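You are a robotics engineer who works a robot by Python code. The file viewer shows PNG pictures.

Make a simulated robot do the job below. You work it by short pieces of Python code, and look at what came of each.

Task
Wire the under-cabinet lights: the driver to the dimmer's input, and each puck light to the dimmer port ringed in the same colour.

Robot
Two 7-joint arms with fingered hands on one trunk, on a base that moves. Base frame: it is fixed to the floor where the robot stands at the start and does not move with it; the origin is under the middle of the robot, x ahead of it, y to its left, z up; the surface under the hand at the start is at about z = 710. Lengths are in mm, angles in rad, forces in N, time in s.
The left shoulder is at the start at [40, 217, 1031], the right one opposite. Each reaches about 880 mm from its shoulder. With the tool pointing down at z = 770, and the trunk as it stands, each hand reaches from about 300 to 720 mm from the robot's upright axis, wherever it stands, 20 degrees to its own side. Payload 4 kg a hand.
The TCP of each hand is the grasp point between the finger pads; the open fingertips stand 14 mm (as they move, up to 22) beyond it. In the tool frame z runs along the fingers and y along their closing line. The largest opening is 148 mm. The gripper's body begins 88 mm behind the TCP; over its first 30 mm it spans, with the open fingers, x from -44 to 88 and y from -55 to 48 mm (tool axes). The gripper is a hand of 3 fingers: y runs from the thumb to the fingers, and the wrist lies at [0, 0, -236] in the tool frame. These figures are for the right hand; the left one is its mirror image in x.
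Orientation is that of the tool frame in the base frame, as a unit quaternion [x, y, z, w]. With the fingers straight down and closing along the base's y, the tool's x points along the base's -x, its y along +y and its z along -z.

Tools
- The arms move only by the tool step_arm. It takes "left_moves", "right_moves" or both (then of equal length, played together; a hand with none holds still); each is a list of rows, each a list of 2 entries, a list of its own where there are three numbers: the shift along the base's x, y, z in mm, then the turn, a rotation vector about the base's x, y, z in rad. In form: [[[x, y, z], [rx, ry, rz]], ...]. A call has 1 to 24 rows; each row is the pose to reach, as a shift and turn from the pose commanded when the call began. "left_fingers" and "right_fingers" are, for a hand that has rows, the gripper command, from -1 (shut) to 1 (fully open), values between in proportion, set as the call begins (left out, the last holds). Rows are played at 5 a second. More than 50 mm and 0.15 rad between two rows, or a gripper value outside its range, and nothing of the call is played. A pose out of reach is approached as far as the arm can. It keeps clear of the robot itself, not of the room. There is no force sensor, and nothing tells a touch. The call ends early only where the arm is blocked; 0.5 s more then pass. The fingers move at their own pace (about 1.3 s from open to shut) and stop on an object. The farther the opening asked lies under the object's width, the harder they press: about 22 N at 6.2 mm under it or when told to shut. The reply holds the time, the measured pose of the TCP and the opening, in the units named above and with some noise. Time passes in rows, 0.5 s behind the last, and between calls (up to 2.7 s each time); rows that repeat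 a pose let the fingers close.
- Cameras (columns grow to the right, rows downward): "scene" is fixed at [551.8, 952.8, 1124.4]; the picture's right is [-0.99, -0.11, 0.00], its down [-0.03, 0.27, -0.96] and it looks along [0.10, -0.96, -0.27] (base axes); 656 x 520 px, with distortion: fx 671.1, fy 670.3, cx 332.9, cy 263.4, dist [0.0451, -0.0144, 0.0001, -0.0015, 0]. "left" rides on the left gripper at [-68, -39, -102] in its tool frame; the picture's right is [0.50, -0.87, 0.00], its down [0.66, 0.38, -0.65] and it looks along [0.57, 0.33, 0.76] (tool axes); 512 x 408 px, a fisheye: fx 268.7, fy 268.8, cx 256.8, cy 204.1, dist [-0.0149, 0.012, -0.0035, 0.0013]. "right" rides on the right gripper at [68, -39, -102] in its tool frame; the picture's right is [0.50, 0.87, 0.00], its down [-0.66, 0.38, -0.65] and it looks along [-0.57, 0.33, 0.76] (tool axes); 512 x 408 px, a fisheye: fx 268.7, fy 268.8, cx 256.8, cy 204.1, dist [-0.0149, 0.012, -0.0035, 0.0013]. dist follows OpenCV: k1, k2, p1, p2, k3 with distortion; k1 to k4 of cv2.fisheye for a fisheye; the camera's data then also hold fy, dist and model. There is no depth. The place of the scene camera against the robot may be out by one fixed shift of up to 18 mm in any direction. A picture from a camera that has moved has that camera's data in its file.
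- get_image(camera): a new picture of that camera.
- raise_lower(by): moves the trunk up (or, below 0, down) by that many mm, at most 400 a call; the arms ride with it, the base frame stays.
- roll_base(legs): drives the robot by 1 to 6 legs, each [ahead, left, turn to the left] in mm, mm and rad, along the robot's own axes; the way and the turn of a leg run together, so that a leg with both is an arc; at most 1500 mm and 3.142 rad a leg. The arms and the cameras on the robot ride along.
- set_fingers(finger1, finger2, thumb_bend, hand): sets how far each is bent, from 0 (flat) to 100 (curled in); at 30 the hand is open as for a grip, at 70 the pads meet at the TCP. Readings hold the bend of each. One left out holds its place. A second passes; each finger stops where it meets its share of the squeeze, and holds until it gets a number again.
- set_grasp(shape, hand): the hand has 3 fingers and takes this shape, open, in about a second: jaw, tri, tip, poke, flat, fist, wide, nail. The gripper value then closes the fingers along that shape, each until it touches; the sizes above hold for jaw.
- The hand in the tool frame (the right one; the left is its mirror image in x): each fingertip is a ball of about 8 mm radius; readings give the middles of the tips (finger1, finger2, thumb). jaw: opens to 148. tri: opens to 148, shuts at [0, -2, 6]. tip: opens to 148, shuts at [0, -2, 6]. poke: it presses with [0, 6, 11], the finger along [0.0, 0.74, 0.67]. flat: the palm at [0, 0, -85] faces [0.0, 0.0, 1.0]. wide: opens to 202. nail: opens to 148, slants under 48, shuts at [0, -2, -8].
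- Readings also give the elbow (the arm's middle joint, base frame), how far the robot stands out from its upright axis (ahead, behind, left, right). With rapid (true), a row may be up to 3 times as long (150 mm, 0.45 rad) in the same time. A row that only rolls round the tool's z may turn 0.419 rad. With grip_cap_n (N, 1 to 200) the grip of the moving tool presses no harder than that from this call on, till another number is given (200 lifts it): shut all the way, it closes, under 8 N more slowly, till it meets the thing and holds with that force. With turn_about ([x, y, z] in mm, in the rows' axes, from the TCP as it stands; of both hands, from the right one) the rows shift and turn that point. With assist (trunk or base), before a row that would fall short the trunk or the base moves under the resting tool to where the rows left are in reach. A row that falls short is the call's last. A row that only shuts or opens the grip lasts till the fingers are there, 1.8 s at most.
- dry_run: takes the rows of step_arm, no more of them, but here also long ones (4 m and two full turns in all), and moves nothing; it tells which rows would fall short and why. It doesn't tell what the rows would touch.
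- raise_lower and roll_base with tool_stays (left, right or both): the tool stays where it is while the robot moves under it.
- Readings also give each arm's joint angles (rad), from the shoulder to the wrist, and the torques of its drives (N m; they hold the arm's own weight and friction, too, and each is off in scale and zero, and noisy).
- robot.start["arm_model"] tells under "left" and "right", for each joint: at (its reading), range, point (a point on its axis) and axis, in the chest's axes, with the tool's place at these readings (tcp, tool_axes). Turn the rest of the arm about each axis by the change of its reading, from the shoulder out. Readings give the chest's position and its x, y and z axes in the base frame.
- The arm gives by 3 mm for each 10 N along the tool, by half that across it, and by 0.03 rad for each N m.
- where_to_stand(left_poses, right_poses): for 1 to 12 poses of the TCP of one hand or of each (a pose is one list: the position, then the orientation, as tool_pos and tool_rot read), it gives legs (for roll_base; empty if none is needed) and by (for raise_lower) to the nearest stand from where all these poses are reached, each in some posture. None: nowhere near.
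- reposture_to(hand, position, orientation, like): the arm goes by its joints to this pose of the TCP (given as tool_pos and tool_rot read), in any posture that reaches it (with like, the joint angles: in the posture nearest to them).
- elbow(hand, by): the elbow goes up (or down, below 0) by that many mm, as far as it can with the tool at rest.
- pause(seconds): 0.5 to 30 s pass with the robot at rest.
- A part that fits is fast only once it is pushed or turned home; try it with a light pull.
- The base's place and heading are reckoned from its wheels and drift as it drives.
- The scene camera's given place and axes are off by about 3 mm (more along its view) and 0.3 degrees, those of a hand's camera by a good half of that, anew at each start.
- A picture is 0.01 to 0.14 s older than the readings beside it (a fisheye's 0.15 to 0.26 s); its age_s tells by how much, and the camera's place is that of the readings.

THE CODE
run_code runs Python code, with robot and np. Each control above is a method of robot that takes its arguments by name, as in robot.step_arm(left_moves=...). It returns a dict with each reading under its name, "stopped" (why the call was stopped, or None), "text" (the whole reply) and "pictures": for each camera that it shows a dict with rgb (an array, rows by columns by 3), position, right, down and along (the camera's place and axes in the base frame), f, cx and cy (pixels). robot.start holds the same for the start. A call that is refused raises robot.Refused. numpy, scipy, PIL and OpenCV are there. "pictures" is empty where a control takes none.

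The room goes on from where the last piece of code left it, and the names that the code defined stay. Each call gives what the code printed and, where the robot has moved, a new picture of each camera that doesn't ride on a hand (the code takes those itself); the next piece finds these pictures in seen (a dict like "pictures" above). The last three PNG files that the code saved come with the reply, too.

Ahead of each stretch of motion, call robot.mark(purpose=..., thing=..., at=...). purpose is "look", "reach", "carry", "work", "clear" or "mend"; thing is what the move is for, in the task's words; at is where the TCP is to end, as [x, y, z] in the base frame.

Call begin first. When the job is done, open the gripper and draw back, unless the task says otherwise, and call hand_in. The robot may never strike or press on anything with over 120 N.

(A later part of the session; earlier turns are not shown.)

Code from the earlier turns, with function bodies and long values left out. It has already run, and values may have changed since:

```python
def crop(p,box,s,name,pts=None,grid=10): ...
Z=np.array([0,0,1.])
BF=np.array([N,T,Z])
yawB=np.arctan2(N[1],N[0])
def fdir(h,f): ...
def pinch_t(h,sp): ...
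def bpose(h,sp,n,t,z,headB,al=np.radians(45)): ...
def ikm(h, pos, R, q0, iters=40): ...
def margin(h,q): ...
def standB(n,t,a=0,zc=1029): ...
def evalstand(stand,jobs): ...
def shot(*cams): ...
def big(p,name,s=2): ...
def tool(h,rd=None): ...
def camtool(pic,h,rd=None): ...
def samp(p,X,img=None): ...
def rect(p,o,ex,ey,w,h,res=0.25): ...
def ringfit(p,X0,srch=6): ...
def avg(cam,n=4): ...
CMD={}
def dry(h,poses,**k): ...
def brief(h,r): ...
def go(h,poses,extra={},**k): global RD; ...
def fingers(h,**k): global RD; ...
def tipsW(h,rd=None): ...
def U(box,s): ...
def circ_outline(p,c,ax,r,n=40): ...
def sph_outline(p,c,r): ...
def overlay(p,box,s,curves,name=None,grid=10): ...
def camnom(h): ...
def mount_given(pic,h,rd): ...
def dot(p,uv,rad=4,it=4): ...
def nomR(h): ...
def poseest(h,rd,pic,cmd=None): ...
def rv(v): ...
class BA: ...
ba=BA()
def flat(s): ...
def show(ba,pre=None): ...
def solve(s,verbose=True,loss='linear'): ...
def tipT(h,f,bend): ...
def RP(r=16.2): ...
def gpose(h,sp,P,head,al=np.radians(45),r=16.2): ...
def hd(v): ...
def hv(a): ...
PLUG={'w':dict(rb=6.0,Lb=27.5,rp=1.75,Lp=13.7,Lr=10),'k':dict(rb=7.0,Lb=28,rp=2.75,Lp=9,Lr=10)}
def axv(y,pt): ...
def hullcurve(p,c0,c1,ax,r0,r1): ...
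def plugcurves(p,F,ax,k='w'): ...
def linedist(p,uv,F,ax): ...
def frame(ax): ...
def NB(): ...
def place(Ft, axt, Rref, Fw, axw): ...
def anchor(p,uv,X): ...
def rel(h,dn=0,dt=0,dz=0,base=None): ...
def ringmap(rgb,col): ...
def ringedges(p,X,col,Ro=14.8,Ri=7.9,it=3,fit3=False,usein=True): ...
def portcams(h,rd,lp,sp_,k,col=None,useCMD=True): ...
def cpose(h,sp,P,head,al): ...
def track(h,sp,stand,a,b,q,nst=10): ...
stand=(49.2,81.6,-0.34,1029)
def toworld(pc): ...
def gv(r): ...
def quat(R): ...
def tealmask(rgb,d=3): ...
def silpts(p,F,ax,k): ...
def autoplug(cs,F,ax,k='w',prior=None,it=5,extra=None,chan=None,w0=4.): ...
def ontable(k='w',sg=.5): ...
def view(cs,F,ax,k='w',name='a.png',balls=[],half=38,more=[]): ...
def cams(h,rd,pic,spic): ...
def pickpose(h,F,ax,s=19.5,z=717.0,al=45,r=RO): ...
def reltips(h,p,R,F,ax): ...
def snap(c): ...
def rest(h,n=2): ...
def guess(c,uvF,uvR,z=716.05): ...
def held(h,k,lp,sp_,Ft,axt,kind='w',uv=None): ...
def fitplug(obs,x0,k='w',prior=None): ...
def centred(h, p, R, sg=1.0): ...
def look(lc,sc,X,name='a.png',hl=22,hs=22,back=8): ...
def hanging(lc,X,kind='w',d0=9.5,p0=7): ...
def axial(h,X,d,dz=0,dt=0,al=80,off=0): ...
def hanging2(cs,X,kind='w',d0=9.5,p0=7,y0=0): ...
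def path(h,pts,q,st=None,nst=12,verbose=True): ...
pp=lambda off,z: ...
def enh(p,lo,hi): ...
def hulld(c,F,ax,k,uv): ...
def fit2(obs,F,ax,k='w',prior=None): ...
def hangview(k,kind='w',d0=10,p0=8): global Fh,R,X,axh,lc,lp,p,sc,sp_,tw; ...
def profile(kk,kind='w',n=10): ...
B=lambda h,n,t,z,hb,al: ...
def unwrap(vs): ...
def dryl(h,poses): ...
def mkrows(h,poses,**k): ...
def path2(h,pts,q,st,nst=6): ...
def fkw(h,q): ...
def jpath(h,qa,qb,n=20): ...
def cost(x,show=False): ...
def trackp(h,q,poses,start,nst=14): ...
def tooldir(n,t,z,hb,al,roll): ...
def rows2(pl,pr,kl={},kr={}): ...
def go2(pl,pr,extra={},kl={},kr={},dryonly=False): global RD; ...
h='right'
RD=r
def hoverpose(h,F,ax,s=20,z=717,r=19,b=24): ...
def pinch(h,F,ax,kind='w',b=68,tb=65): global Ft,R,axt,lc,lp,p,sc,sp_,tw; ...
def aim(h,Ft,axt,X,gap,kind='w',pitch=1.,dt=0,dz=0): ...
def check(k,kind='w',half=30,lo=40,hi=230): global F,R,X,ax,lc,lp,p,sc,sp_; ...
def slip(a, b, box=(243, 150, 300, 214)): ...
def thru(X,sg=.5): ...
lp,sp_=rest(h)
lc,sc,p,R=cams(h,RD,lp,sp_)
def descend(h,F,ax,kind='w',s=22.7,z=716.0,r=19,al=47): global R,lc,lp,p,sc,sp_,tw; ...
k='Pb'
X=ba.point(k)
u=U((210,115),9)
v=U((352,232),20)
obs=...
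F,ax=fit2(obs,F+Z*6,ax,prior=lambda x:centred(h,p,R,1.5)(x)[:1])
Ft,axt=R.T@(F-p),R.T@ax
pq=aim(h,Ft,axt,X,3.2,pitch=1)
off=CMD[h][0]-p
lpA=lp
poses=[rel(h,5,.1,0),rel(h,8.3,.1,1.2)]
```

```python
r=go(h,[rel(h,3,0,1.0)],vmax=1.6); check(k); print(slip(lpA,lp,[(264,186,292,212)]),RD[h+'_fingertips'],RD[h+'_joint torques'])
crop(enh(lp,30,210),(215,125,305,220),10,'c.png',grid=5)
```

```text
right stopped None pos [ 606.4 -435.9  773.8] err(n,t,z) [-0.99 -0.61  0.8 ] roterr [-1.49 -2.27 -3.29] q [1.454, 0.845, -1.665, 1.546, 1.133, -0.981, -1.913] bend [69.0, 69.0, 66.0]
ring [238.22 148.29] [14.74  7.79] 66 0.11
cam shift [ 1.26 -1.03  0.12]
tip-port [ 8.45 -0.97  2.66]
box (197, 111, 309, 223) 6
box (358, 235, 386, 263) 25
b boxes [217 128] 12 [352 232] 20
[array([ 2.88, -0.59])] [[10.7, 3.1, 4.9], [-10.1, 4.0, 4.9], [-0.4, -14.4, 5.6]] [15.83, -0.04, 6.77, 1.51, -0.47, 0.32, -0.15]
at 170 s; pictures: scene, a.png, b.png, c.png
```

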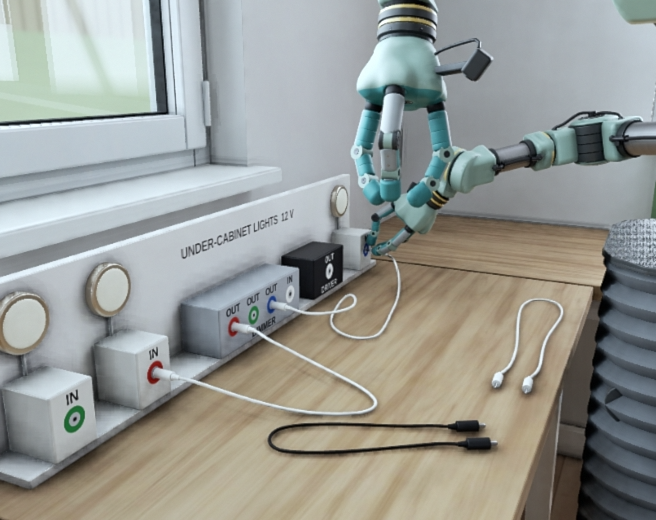

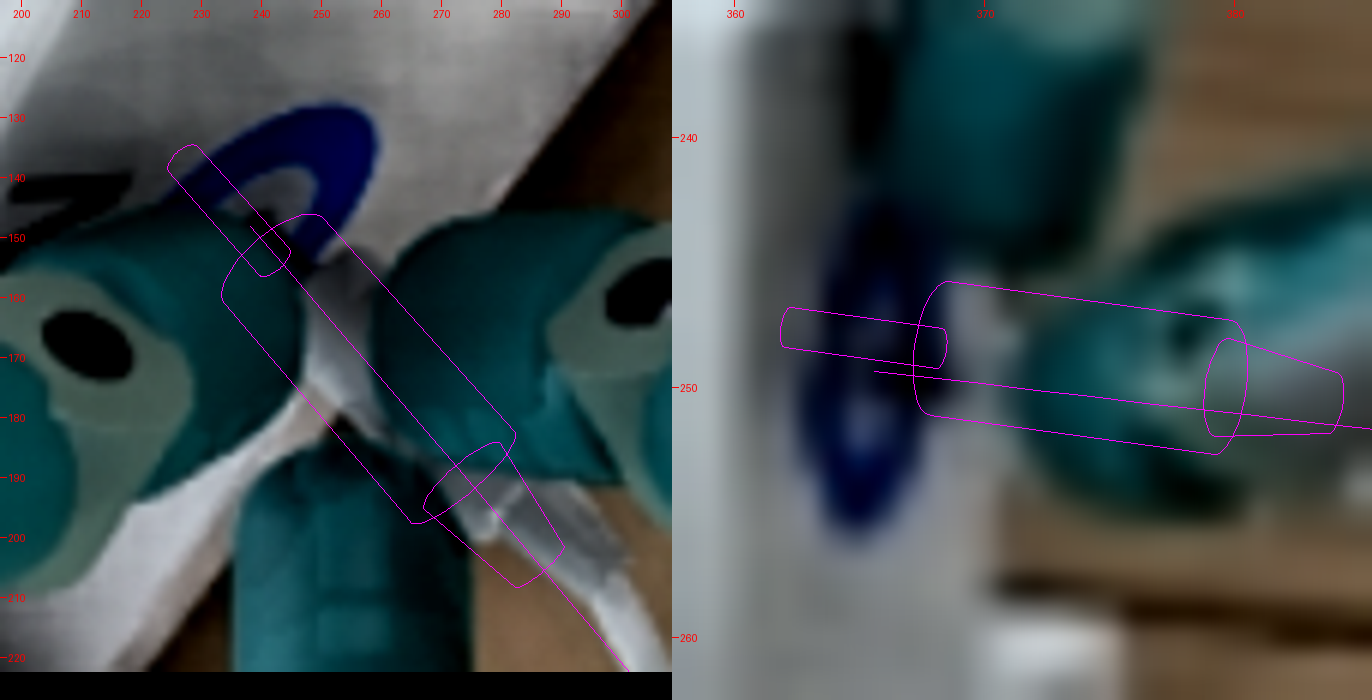

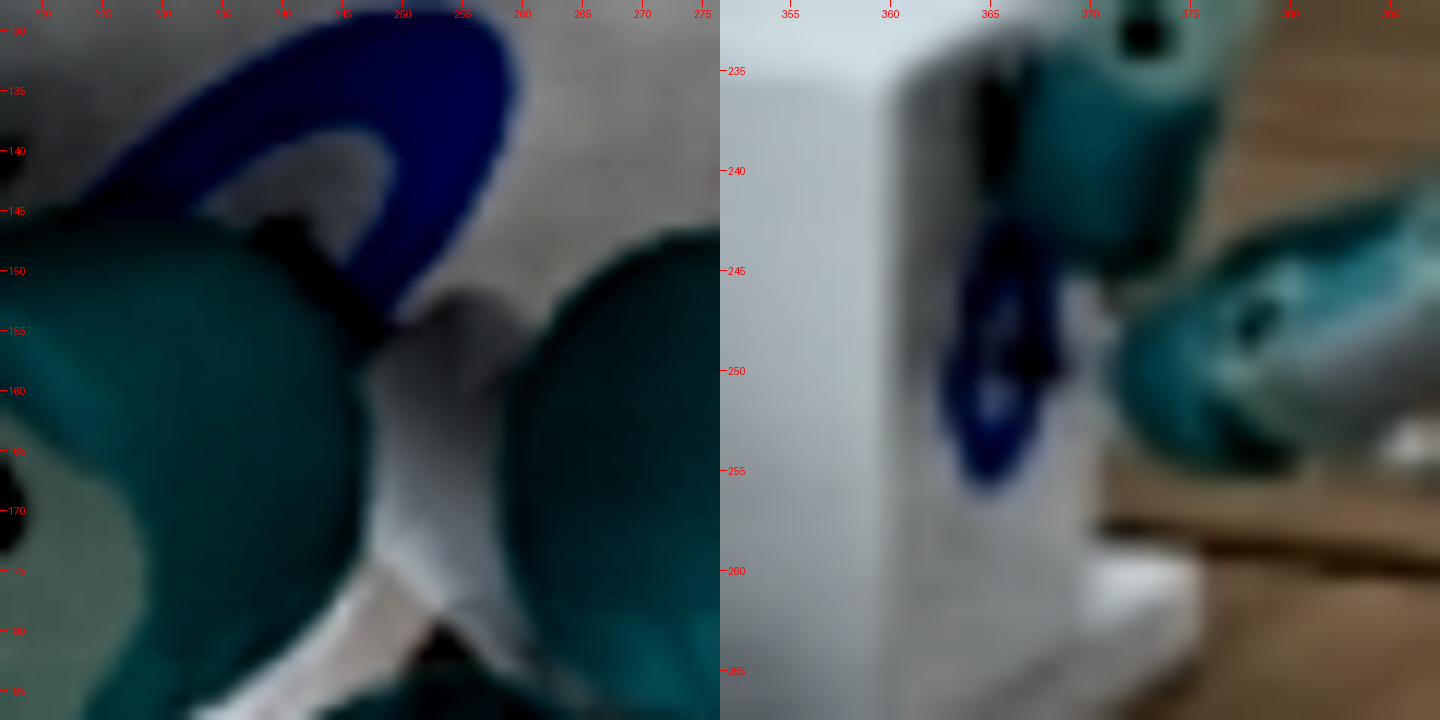

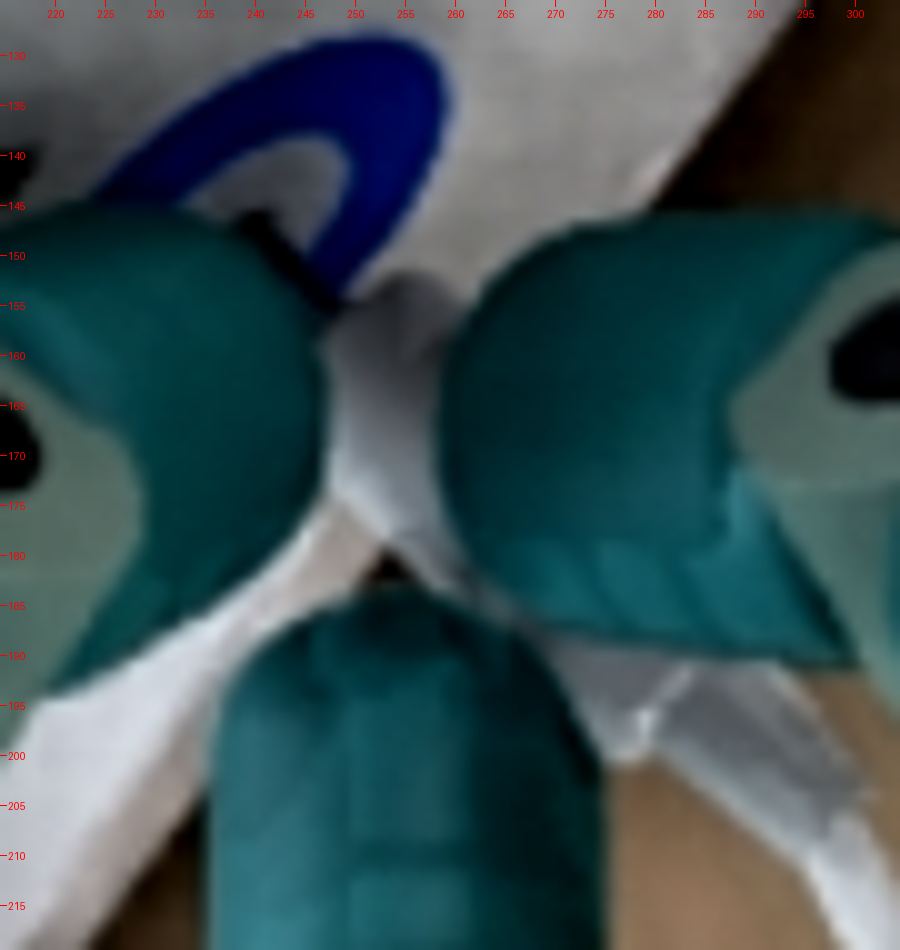

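```python
u=U((215,125),10); v=U((352,232),20)
obs=[(lc,'sil',u(*q),.4) for q in [(350,508),(385,538),(410,270),(455,290),(365,286),(622,762)]]+[(lc,'e',u(838,822),.7)]+[(sc,'sil',v(352,345),.6),(sc,'axis',v(685,448),.7)]
F,ax=fit2(obs,X-NB()*10.5,axv(hd(NB()),.12),prior=thru(X)); print('out',(X-F)@ax); tw=reltips(h,p,R,F,ax); print([(BF@(t_-X)).round(1) for t_ in tw],BF@(F-ax*36-X))
view([enh(lc,30,220),enh(sc,30,220)],F,ax,half=44,more=[[X-NB()*s_ for s_ in range(0,70,5)]])
```

```text
F [ 736.39 -210.36  761.08] yawB 2.3 pitch 6.0 sd [0.3  0.19 0.37] [1.11 1.63] res [-0.6 -0.1  0.4  1.5  0.7 -0.7  1.9  0.3 -0.6  0.2  0.   0.1  0.2]
out 9.27955879461151
tips rel [[-17.0, -11.1, 8.5], [-17.7, 9.7, 7.9], [-2.8, -0.1, 18.7]]
[array([-26.6, -12.1,   5.8]), array([-28.1,   8.6,   5.2]), array([-14. ,  -0.6,  17.5])] [-45.01  -1.74  -4.6 ]
box (181, 90, 343, 252) 4
box (354, 231, 394, 271) 18
at 170 s; pictures: a.png
```

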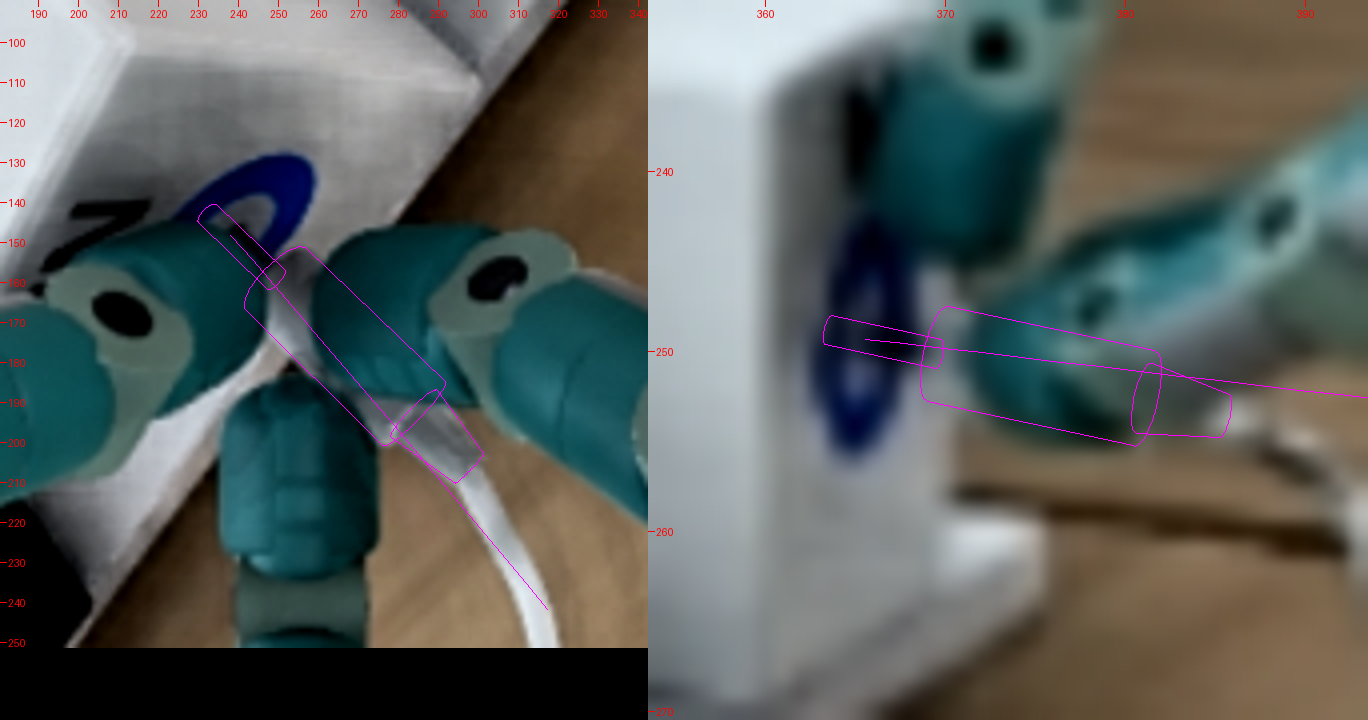

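```python
fingers(h,finger1=62.5,finger2=62.5)
poses=[axial(h,X,37,4,al=58),axial(h,X,48.5,-6.5,-.5,al=77)]
robot.mark(purpose='reach',thing="rear of the plug in the blue puck light's port",at=poses[-1][0].round().tolist())
r=go(h,poses,vmax=15,wmax=.11)
hangview(k,d0=9.5,p0=6); big(lp,'b.png')
```

```text
[63.0, 63.0, 66.0] [[18.6, 9.9, 6.1], [-18.6, 10.5, 6.2], [-0.4, -14.4, 5.6]] None
right stopped None pos [ 580.9 -428.1  757.3] err(n,t,z) [-1.44 -1.02  0.52] roterr [1.74 0.1  3.52] q [0.944, 0.923, -1.395, 1.747, -0.108, -0.949, -1.178] bend [62.0, 62.0, 66.0]
ring [233.7  128.61] [14.61  7.68] 89 0.25
cam shift [ 0.52 -0.82  0.31]
F [ 736.82 -210.02  760.81] yawB 1.4 pitch 6.4 sd [0.5  0.21 0.19] [1.06 1.05] n [16, 26] rms 0.98
pin out 8.872903004116665
tips rel [[-44.2, -21.2, -10.2], [-43.9, 18.4, -10.8], [-35.5, -0.7, 13.7]]
relief end [-44.57  -0.86  -5.15] tips [[-51.1, -22.2, -16.2], [-51.6, 17.4, -16.8], [-45.6, -1.6, 8.5]]
box (172, 77, 310, 215) 5
box (354, 232, 392, 270) 18
at 173 s; pictures: scene, a.png, b.png
```

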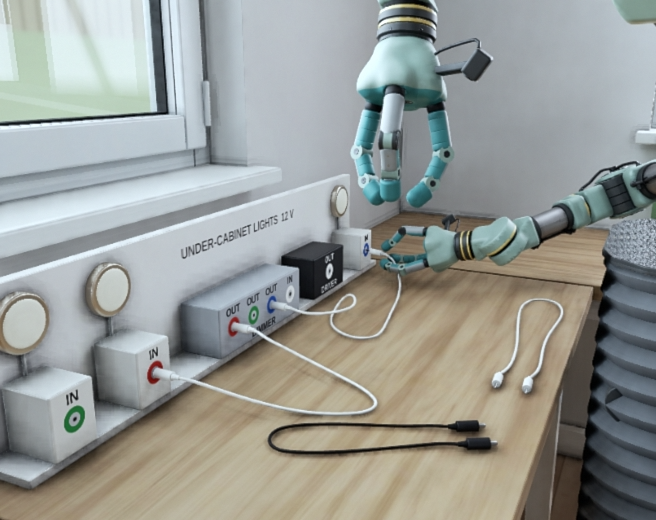

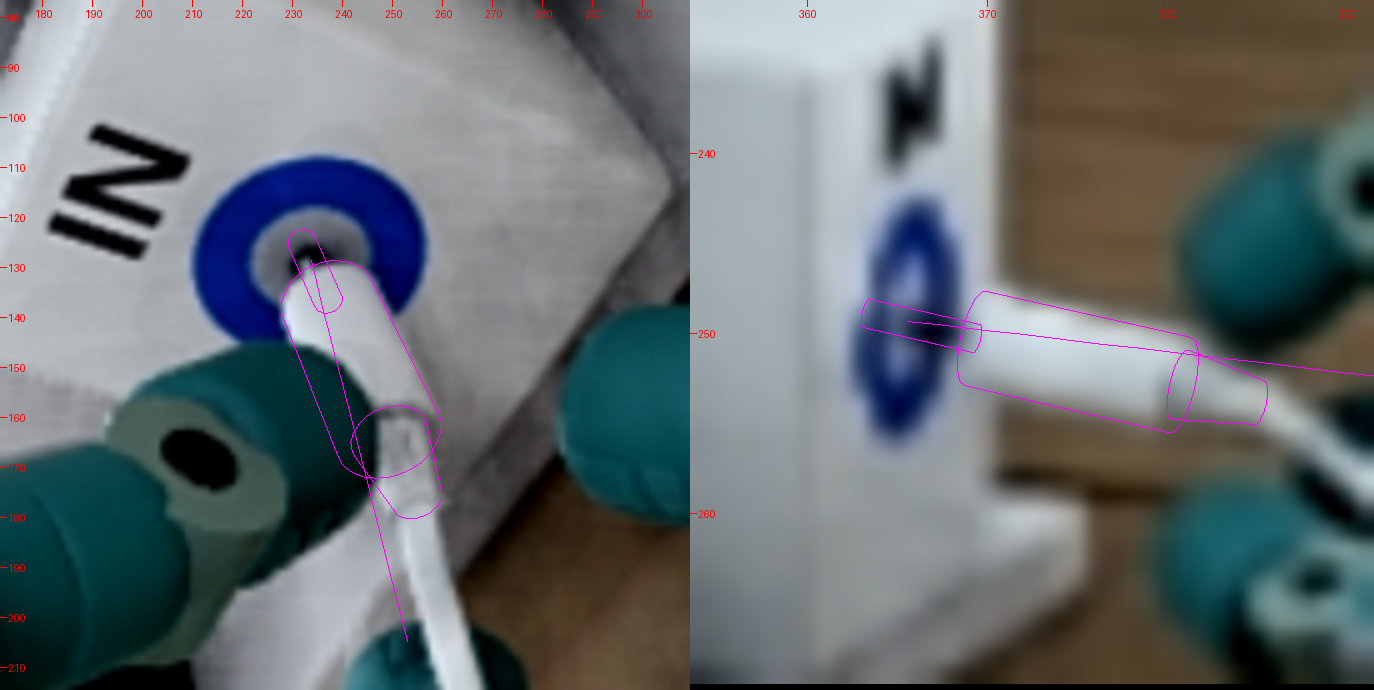

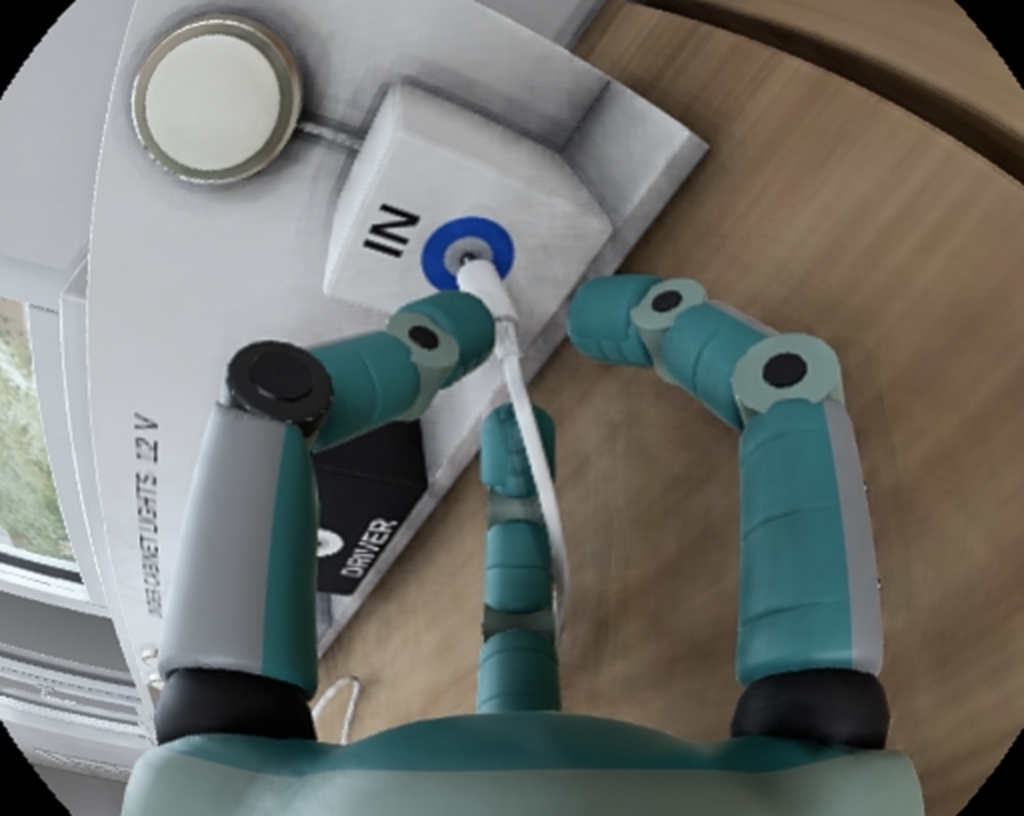

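```python
r=go(h,[axial(h,X,44,-6.5,1.2,al=78)],vmax=6,tail=(.5,.1))
r=fingers(h,finger1=70,finger2=70,thumb_bend=67.6)
poses=[axial(h,X,39,-3.6,1.2,al=81)]
robot.mark(purpose='work',thing="push the plug home in the blue puck light's port",at=axial(h,X,24.5,-2.6,1,al=81)[0].round().tolist())
r=go(h,poses,vmax=4)
hangview(k,d0=8,p0=0); print(RD[h+'_fingertips'])
```

```text
right stopped None pos [ 588.3 -428.5  756.7] err(n,t,z) [ 1.21 -0.66  0.03] roterr [0.26 0.94 2.04] q [0.939, 0.908, -1.388, 1.724, -0.136, -0.942, -1.166] bend [62.0, 62.0, 66.0]
[69.0, 69.0, 66.0] [[8.8, 4.9, 6.9], [-7.6, 3.6, 5.7], [0.2, -14.7, 6.4]] None
right stopped None pos [ 591.  -428.8  758.8] err(n,t,z) [-1.09 -0.07 -0.47] roterr [-2.72 -0.27  5.25] q [0.906, 0.894, -1.363, 1.696, -0.244, -0.93, -1.114] bend [70.0, 70.0, 67.0]
ring [243.75 133.69] [14.44  7.55] 92 0.21
cam shift [-0.26 -0.06 -0.76]
F [ 736.71 -209.78  761.65] yawB -1.1 pitch 1.4 sd [0.51 0.18 0.19] [1.43 1.22] n [13, 17] rms 0.77
pin out 8.922638071931994
tips rel [[-32.8, -6.3, -8.2], [-33.3, 5.9, -7.9], [-30.6, -0.0, 10.0]]
relief end [-44.9    0.95  -1.16] tips [[-41.6, -5.4, -9.3], [-41.9, 6.8, -9.0], [-39.8, 0.8, 8.9]]
box (175, 80, 319, 224) 5
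box (354, 231, 392, 269) 18
[[6.2, 5.2, 5.7], [-6.0, 4.9, 5.5], [0.0, -13.1, 4.7]]
at 176 s; pictures: scene, a.png
```

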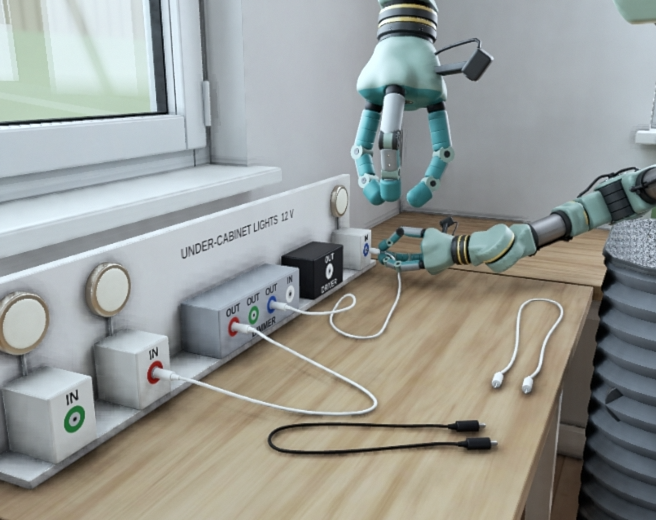

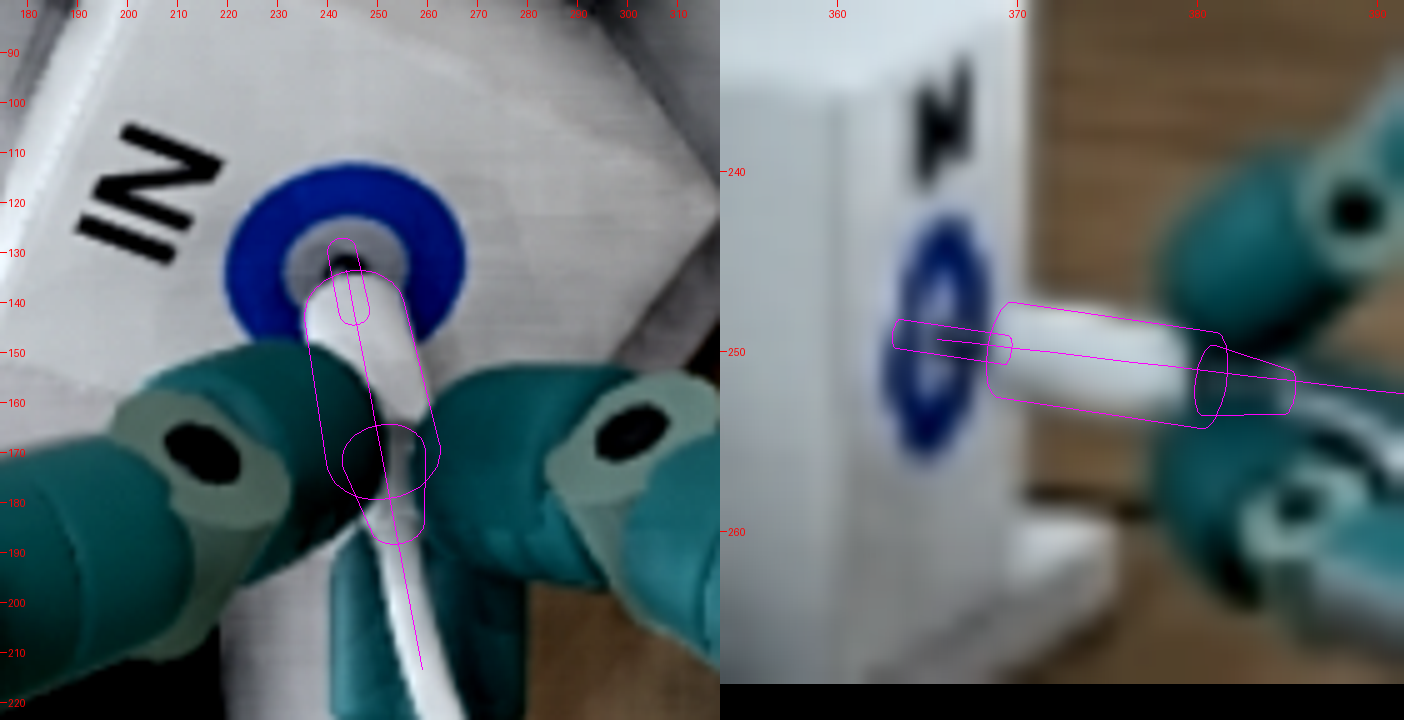

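```python
r=go(h,[axial(h,X,32,-2.7,.7,al=81),axial(h,X,24.3,-2.2,.6,al=81)],vmax=4)
def homeview(k,kind='w',lo=30,hi=230):
    global lp,sp_,lc,sc,p,R,X
    lp,sp_=rest(h); lp=avg(h,3); sp_=avg('scene',6); lc,sc,p,R,X=portcams(h,RD,lp,sp_,k)
    print([(BF@(p+R@np.array(t_)-X)).round(1).tolist() for t_ in RD[h+'_fingertips']]); view([enh(lc,lo,hi),enh(sc,lo,hi)],X,NB(),k=kind,half=30); profile(k,kind)
homeview(k)
```

```text
right stopped None pos [ 606.1 -435.2  761.7] err(n,t,z) [ 0.58 -0.55  1.03] roterr [-4.35 -2.57  5.38] q [0.932, 0.867, -1.365, 1.634, -0.248, -0.888, -1.124] bend [67.0, 67.0, 66.0]
ring [248.8  150.01] [14.34  7.15] 52 0.11
cam shift [-0.46  0.16 -0.86]
[[-23.5, -6.4, -11.9], [-25.5, 8.6, -11.5], [-23.6, 0.5, 10.6]]
box (197, 107, 303, 213) 7
box (355, 235, 383, 263) 25
Pb [(-4, 114), (-3, 89), (-2, 72), (-1, 75), (0, 96), (1, 119), (2, 133), (3, 139), (4, 144), (5, 148), (22, 149), (23, 149), (24, 147), (25, 142), (26, 140), (27, 143), (28, 149), (29, 156), (30, 161), (31, 167), (32, 172)]
at 178 s; pictures: scene, a.png
```

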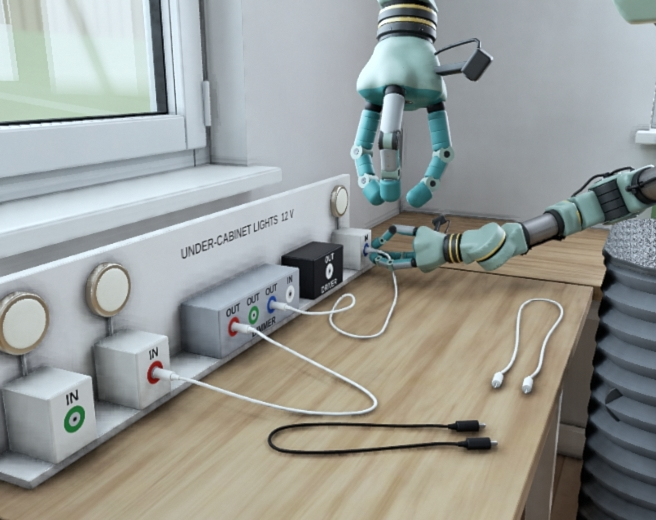

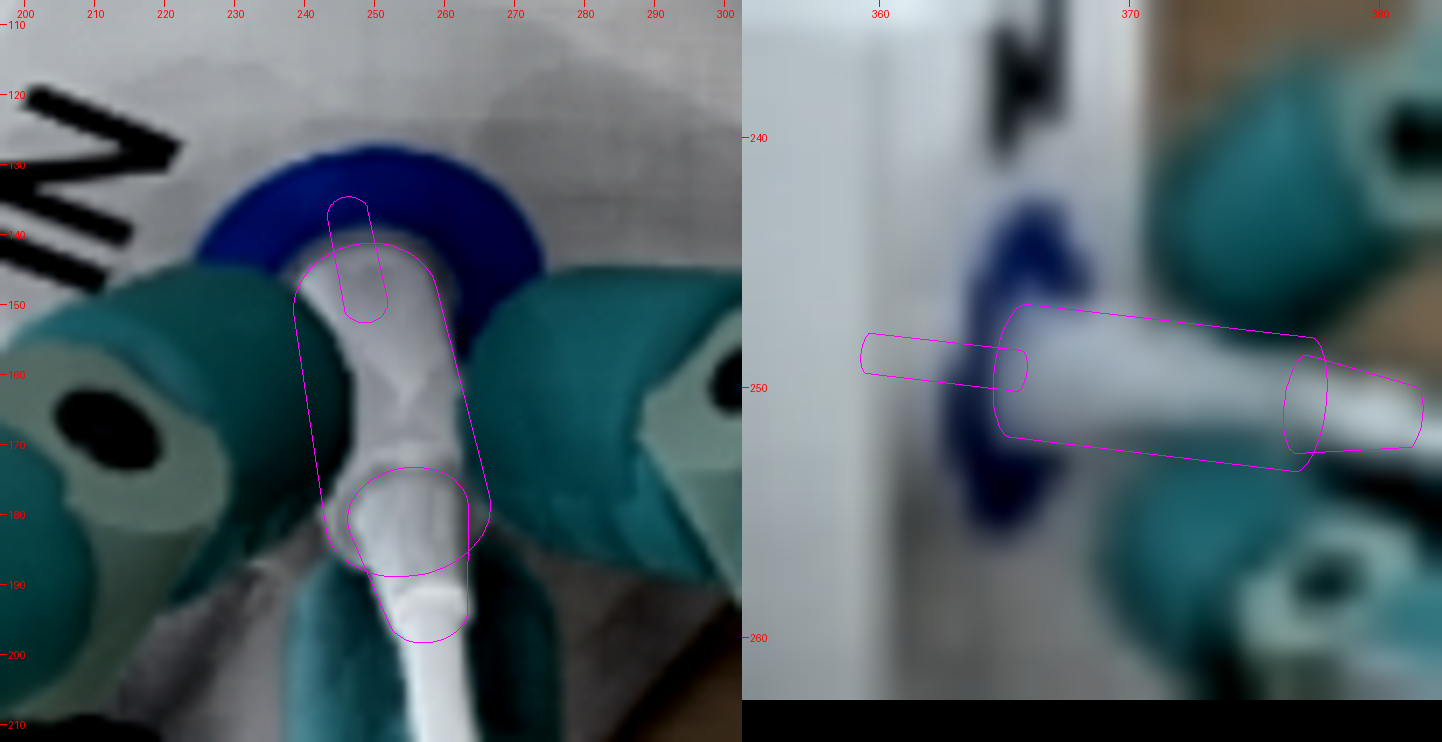

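```python
poses=[axial(h,X,25.5,-1.8,.6,al=81),axial(h,X,38,-1,.5,al=80),axial(h,X,64,18,0,al=68)]
robot.mark(purpose='clear',thing="plug in the blue puck light's port",at=B(h,470,-250,900,0,40)[0].round().tolist())
r=go(h,poses,vmax=[1.5,12,24],extra=dict(right_fingers=gv(22)),tail=(.6,.2))
homeview(k); os.replace('a.png','b.png') if 'os' in globals() else None
r=go(h,[B(h,600,-225,845,0,50),B(h,470,-250,900,0,40)],vmax=45,wmax=.13)
sp_=avg('scene',6); sc=ba.cam('scene',sp_); crop(sp_,(440,405,510,460),14,'c.png',grid=5)
```

```text
right stopped None pos [ 568.4 -423.5  782. ] err(n,t,z) [ 0.46 -1.28 -0.17] roterr [ 2.8   1.35 -2.86] q [1.093, 0.986, -1.442, 1.88, 0.295, -1.035, -1.374] bend [62.0, 63.0, 62.0]
ring [247.46 120.87] [14.55  7.4 ] 108 0.31
cam shift [-0.08 -0.21 -0.27]
[[-68.2, -20.5, 7.7], [-68.5, 17.9, 7.6], [-56.6, -1.9, 38.0]]
box (210, 86, 294, 170) 8
box (355, 235, 383, 263) 25
Pb [(-4, 149), (-3, 120), (-2, 96), (-1, 92), (0, 110), (1, 131), (2, 142), (3, 146), (4, 151), (5, 157), (22, 203), (23, 204), (24, 203), (25, 199), (26, 196), (27, 197), (28, 201), (29, 206), (30, 209), (31, 212), (32, 214)]
right stopped None pos [ 362.2 -392.5  909.5] err(n,t,z) [-0.89 -0.51 -0.5 ] roterr [-4.93  0.73  1.52] q [1.66, 1.386, -1.414, 2.421, 1.648, -1.632, -1.588] bend [62.0, 63.0, 62.0]
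at 183 s; pictures: scene, a.png, c.png
```

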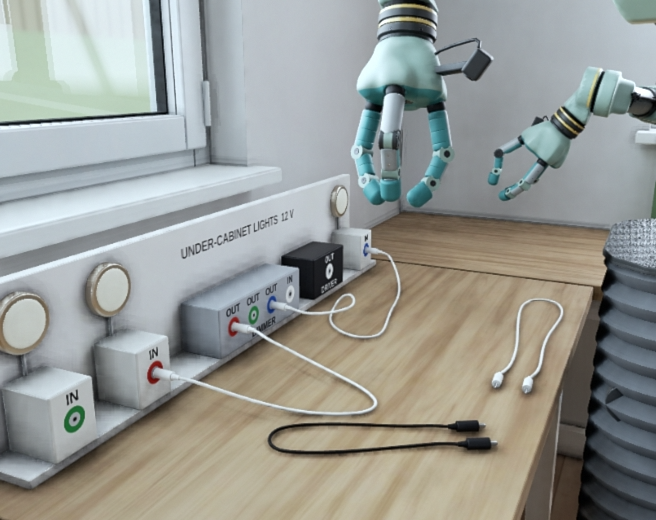

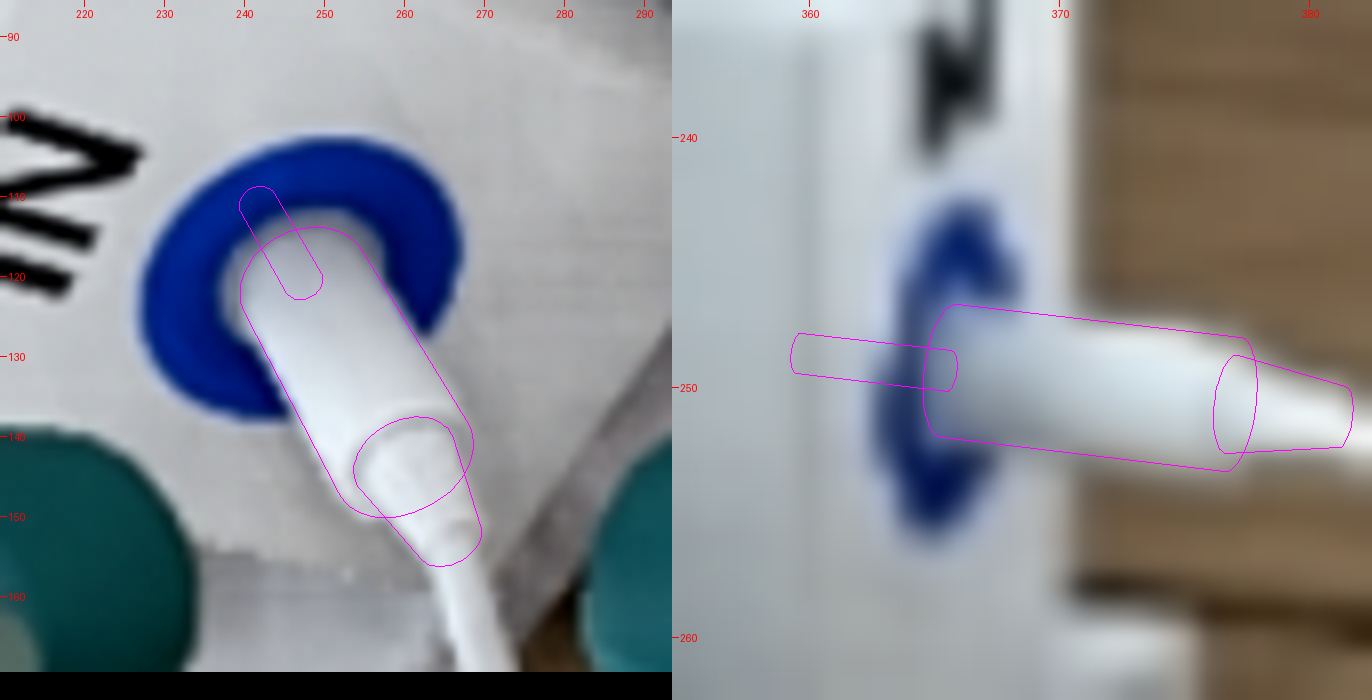

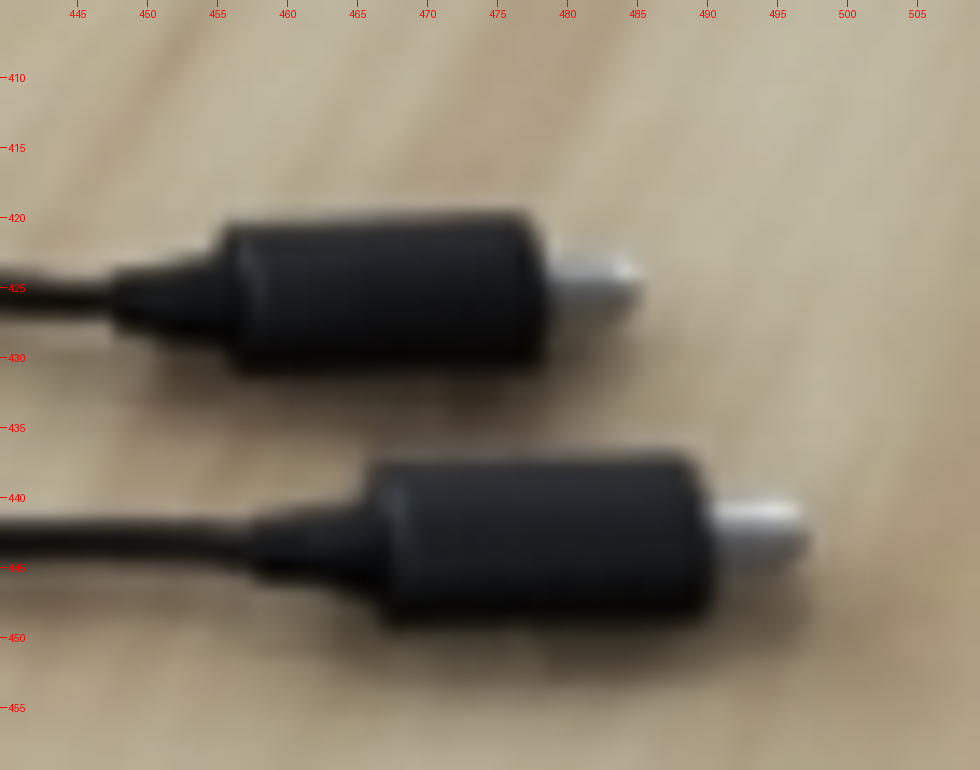

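```python
KK={}
for nm,a,b in(('K1',(477,425),(457,426)),('K2',(489,442.5),(467.5,443.5))):
    F,ax=guess(sc,a,b,z=717.3); KK[nm]=autoplug([sc],F,ax,k='k',prior=ontable('k',.3))
view([sc],*KK['K1'],k='k')
h='left'; q0=np.array(RD['left_joint angles']); print(q0,RD['chest position'],RD['trunk travel left (down, up)'])
def pp_(nm,z,al=49):
    F,ax=KK[nm]; P=BF@(F-ax*25); return (P[0],P[1],z,np.degrees(hd(ax)-yawB)%360,al)
pts=[(450,420,1000,100,15),(420,400,860,165,30),pp_('K1',745),pp_('K1',717),(400,350,770,195,42),(500,290,830,100,25),(610,150,810,15,42),(712,122,765,0,49),(696,122,750,0,77),(718,122,757,0,81),(640,130,830,10,45),(500,300,830,100,25),(400,390,790,180,35),pp_('K2',717),(390,380,770,195,42),(480,280,830,100,25),(600,20,810,10,42),(712,-32,765,0,49),(696,-32,750,0,77),(718,-32,757,0,81)]
for zc in (1080,1110,1140,1170):
    q,ms=path2(h,pts,q0,(stand[0],stand[1],stand[2],zc)); print(zc,[float(m) for m in ms])
```

```text
F [364.42 347.64 717.28] yawB -150.4 pitch 0.0 sd [0.35 0.94 0.3 ] [3.   0.57] n [24] rms 0.44
F [341.48 380.83 717.22] yawB -152.2 pitch 0.2 sd [0.63 0.89 0.31] [2.77 0.64] n [30] rms 0.7
box (438, 395, 498, 455) 12
[ 2.46  0.78 -2.19  1.82  2.77 -2.16  0.18] [54.5, 83.8, 1032.1] [-200.0, 306.0]
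1080 [0.11, -1.0, -1.0, 0.05, 0.06, 0.52, 0.64, 0.65, 0.63, 0.61, 0.51, 0.16, 0.06, 0.05, 0.08, 0.38, 0.2, 0.22, 0.18]
1110 [0.18, 0.06, 0.08, 0.12, 0.13, 0.52, 0.63, 0.63, 0.6, 0.62, 0.5, 0.23, 0.12, 0.12, 0.15, 0.38, 0.18, 0.19, 0.13]
1140 [0.26, 0.13, 0.14, 0.18, 0.2, 0.52, 0.61, 0.6, 0.56, 0.6, 0.48, 0.29, 0.19, 0.18, 0.21, 0.37, 0.14, 0.14, 0.05]
1170 [0.33, 0.19, 0.21, 0.25, 0.27, 0.52, 0.58, 0.56, 0.52, 0.57, 0.51, 0.35, 0.25, 0.25, 0.28, 0.36, 0.09, 0.06, -1.0]
at 183 s; pictures: a.png
```

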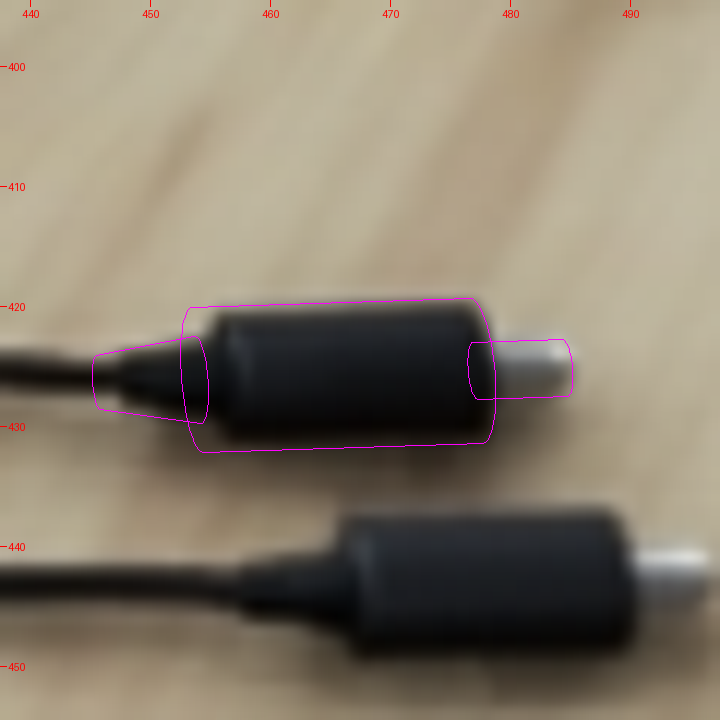

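```python
PLUG['k'].update(rb=6.5,Lb=26)
for nm in KK: KK[nm]=autoplug([sc],*KK[nm],k='k',prior=ontable('k',.3))
view([sc],*KK['K1'],k='k')
def trunk(by,**kw):
    global RD,stand
    z0=RD['chest position'][2]; old={h_:tool(h_,RD)[0] for h_ in('left','right')}
    r=robot.raise_lower(by=by,**kw); RD=r; print(r['stopped'],r['chest position'],r['trunk travel left (down, up)'])
    for h_ in('left','right'):
        if kw.get('tool_stays') not in(h_,'both'): CMD[h_]=(CMD[h_][0]+Z*by,CMD[h_][1])
        brief(h_,r)
    stand=(stand[0],stand[1],stand[2],stand[3]+by)
def hoverpose(h,F,ax,s=22,z=717,r=19,b=24,al=47):
    p_,R_=pickpose(h,F,ax,s=s,z=z,r=r,al=al); return p_-R_[:,2]*b,R_
hK=hoverpose(h,*KK['K1'],s=23.5,r=20,al=48)
robot.mark(purpose='reach',thing="first plug of the driver's lead",at=hK[0].round().tolist())
trunk(140)
Xi=ba.point('Din')
way=[B(h,430,405,960,140,22),B(h,405,375,820,185,38),(hK[0]+Z*15,hK[1]),hK]
r=dryl(h,way+[pickpose(h,*KK['K1'],s=23.5,r=20,al=48),B(h,400,350,770,195,42),B(h,500,290,830,100,25),B(h,610,150,810,15,42),B(h,712,122,765,0,48),axial(h,Xi,49,-9,al=77),axial(h,Xi,25,-2,al=81)])
```

```text
F [364.33 346.47 716.78] yawB -149.7 pitch 0.0 sd [0.26 0.84 0.3 ] [2.52 0.57] n [30] rms 0.27
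F [342.59 380.4  716.79] yawB -150.9 pitch 0.0 sd [0.24 0.8  0.3 ] [2.33 0.57] n [30] rms 0.27
box (439, 395, 499, 455) 12
None [55.9, 83.0, 1167.9] [-340.0, 166.0]
left stopped None pos [ 565.   253.3 1145.4] err(n,t,z) [ 0.46 -0.44 -2.57] roterr [2.93 3.91 1.64] q [2.468, 0.78, -2.19, 1.817, 2.775, -2.161, 0.173] bend [63.0, 63.0, 63.0]
right stopped None pos [ 363.  -391.9 1048.3] err(n,t,z) [-0.33  0.33 -1.7 ] roterr [-1.75  0.78  0.95] q [1.737, 1.386, -1.489, 2.421, 1.653, -1.621, -1.588] bend [62.0, 63.0, 62.0]
every row is in reach
at 185 s; pictures: scene, a.png
```

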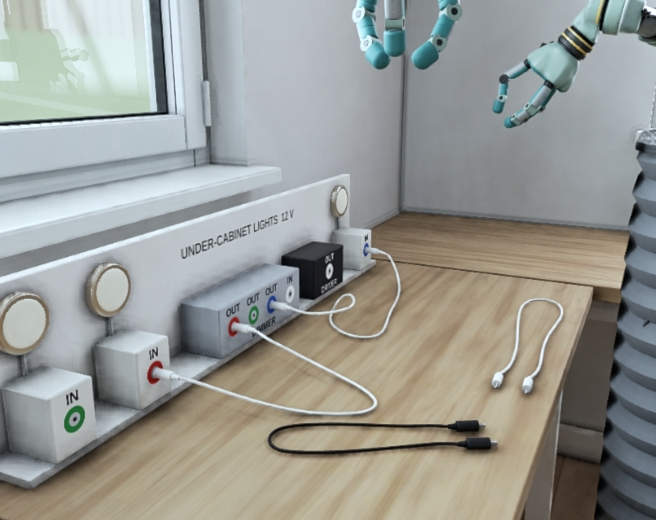

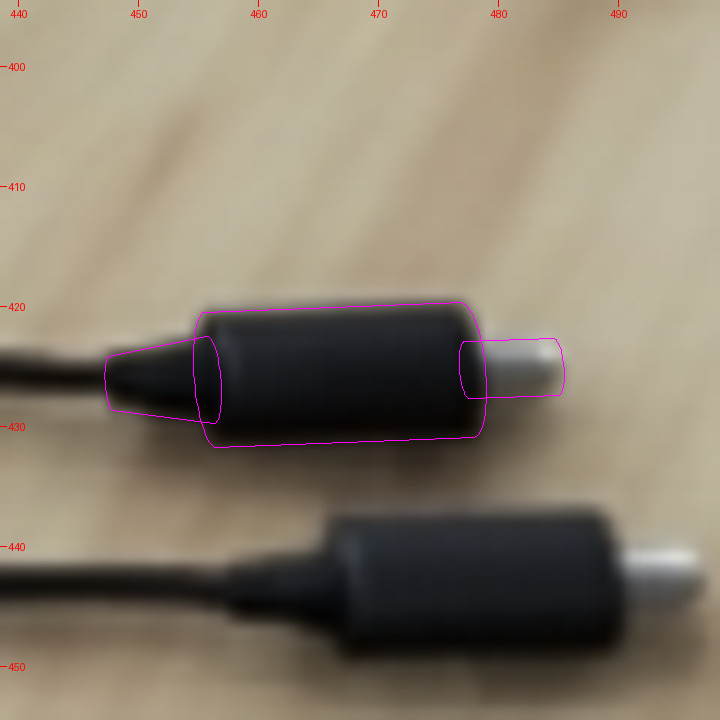

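```python
CMD['left']=(CMD['left'][0]-Z*2.7,CMD['left'][1]); CMD['right']=(CMD['right'][0]-Z*1.8,CMD['right'][1])
r=go(h,way,vmax=[46,46,36,14],wmax=.14,extra=dict(left_fingers=gv(20)))
lp,sp_=rest(h); lp=avg(h,3); lc,sc,p,R=cams(h,RD,lp,sp_); big(lp,'b.png'); print('cam-based err',BF@(poseest(h,RD,lp)[0]-CMD[h][0]))
F,ax=autoplug([lc],*KK['K1'],k='k',prior=ontable('k',sg=.3)); tw=reltips(h,p,R,F,ax); view([lc,sc],F,ax,k='k',balls=tw)
F2_,a2_=autoplug([lc],*KK['K2'],k='k',prior=ontable('k',sg=.3)); view([lc],F2_,a2_,k='k',name='c.png',half=30)
```

```text
left stopped None pos [498.  213.8 747.3] err(n,t,z) [1.08 0.38 2.79] roterr [ 3.16 -1.4  -1.59] q [1.208, 0.745, -1.838, 1.187, 2.766, -1.848, 1.393] bend [64.0, 64.0, 63.0]
cam-based err [0.8  1.44 2.46]
F [365.59 346.52 716.64] yawB -150.4 pitch -0.1 sd [0.34 0.23 0.35] [0.9  0.59] n [24] rms 0.54
tips rel [[-41.8, 15.5, 18.6], [-40.8, -19.1, 17.5], [-21.7, -1.3, 40.9]]
box (191, 82, 311, 202) 6
box (438, 395, 498, 455) 12
F [350.82 383.64 716.8 ] yawB -150.3 pitch -0.0 sd [6.82 1.31 0.3 ] [1.69 0.57] n [13] rms 0.1
box (233, 150, 319, 236) 8
at 190 s; pictures: scene, b.png, a.png, c.png
```

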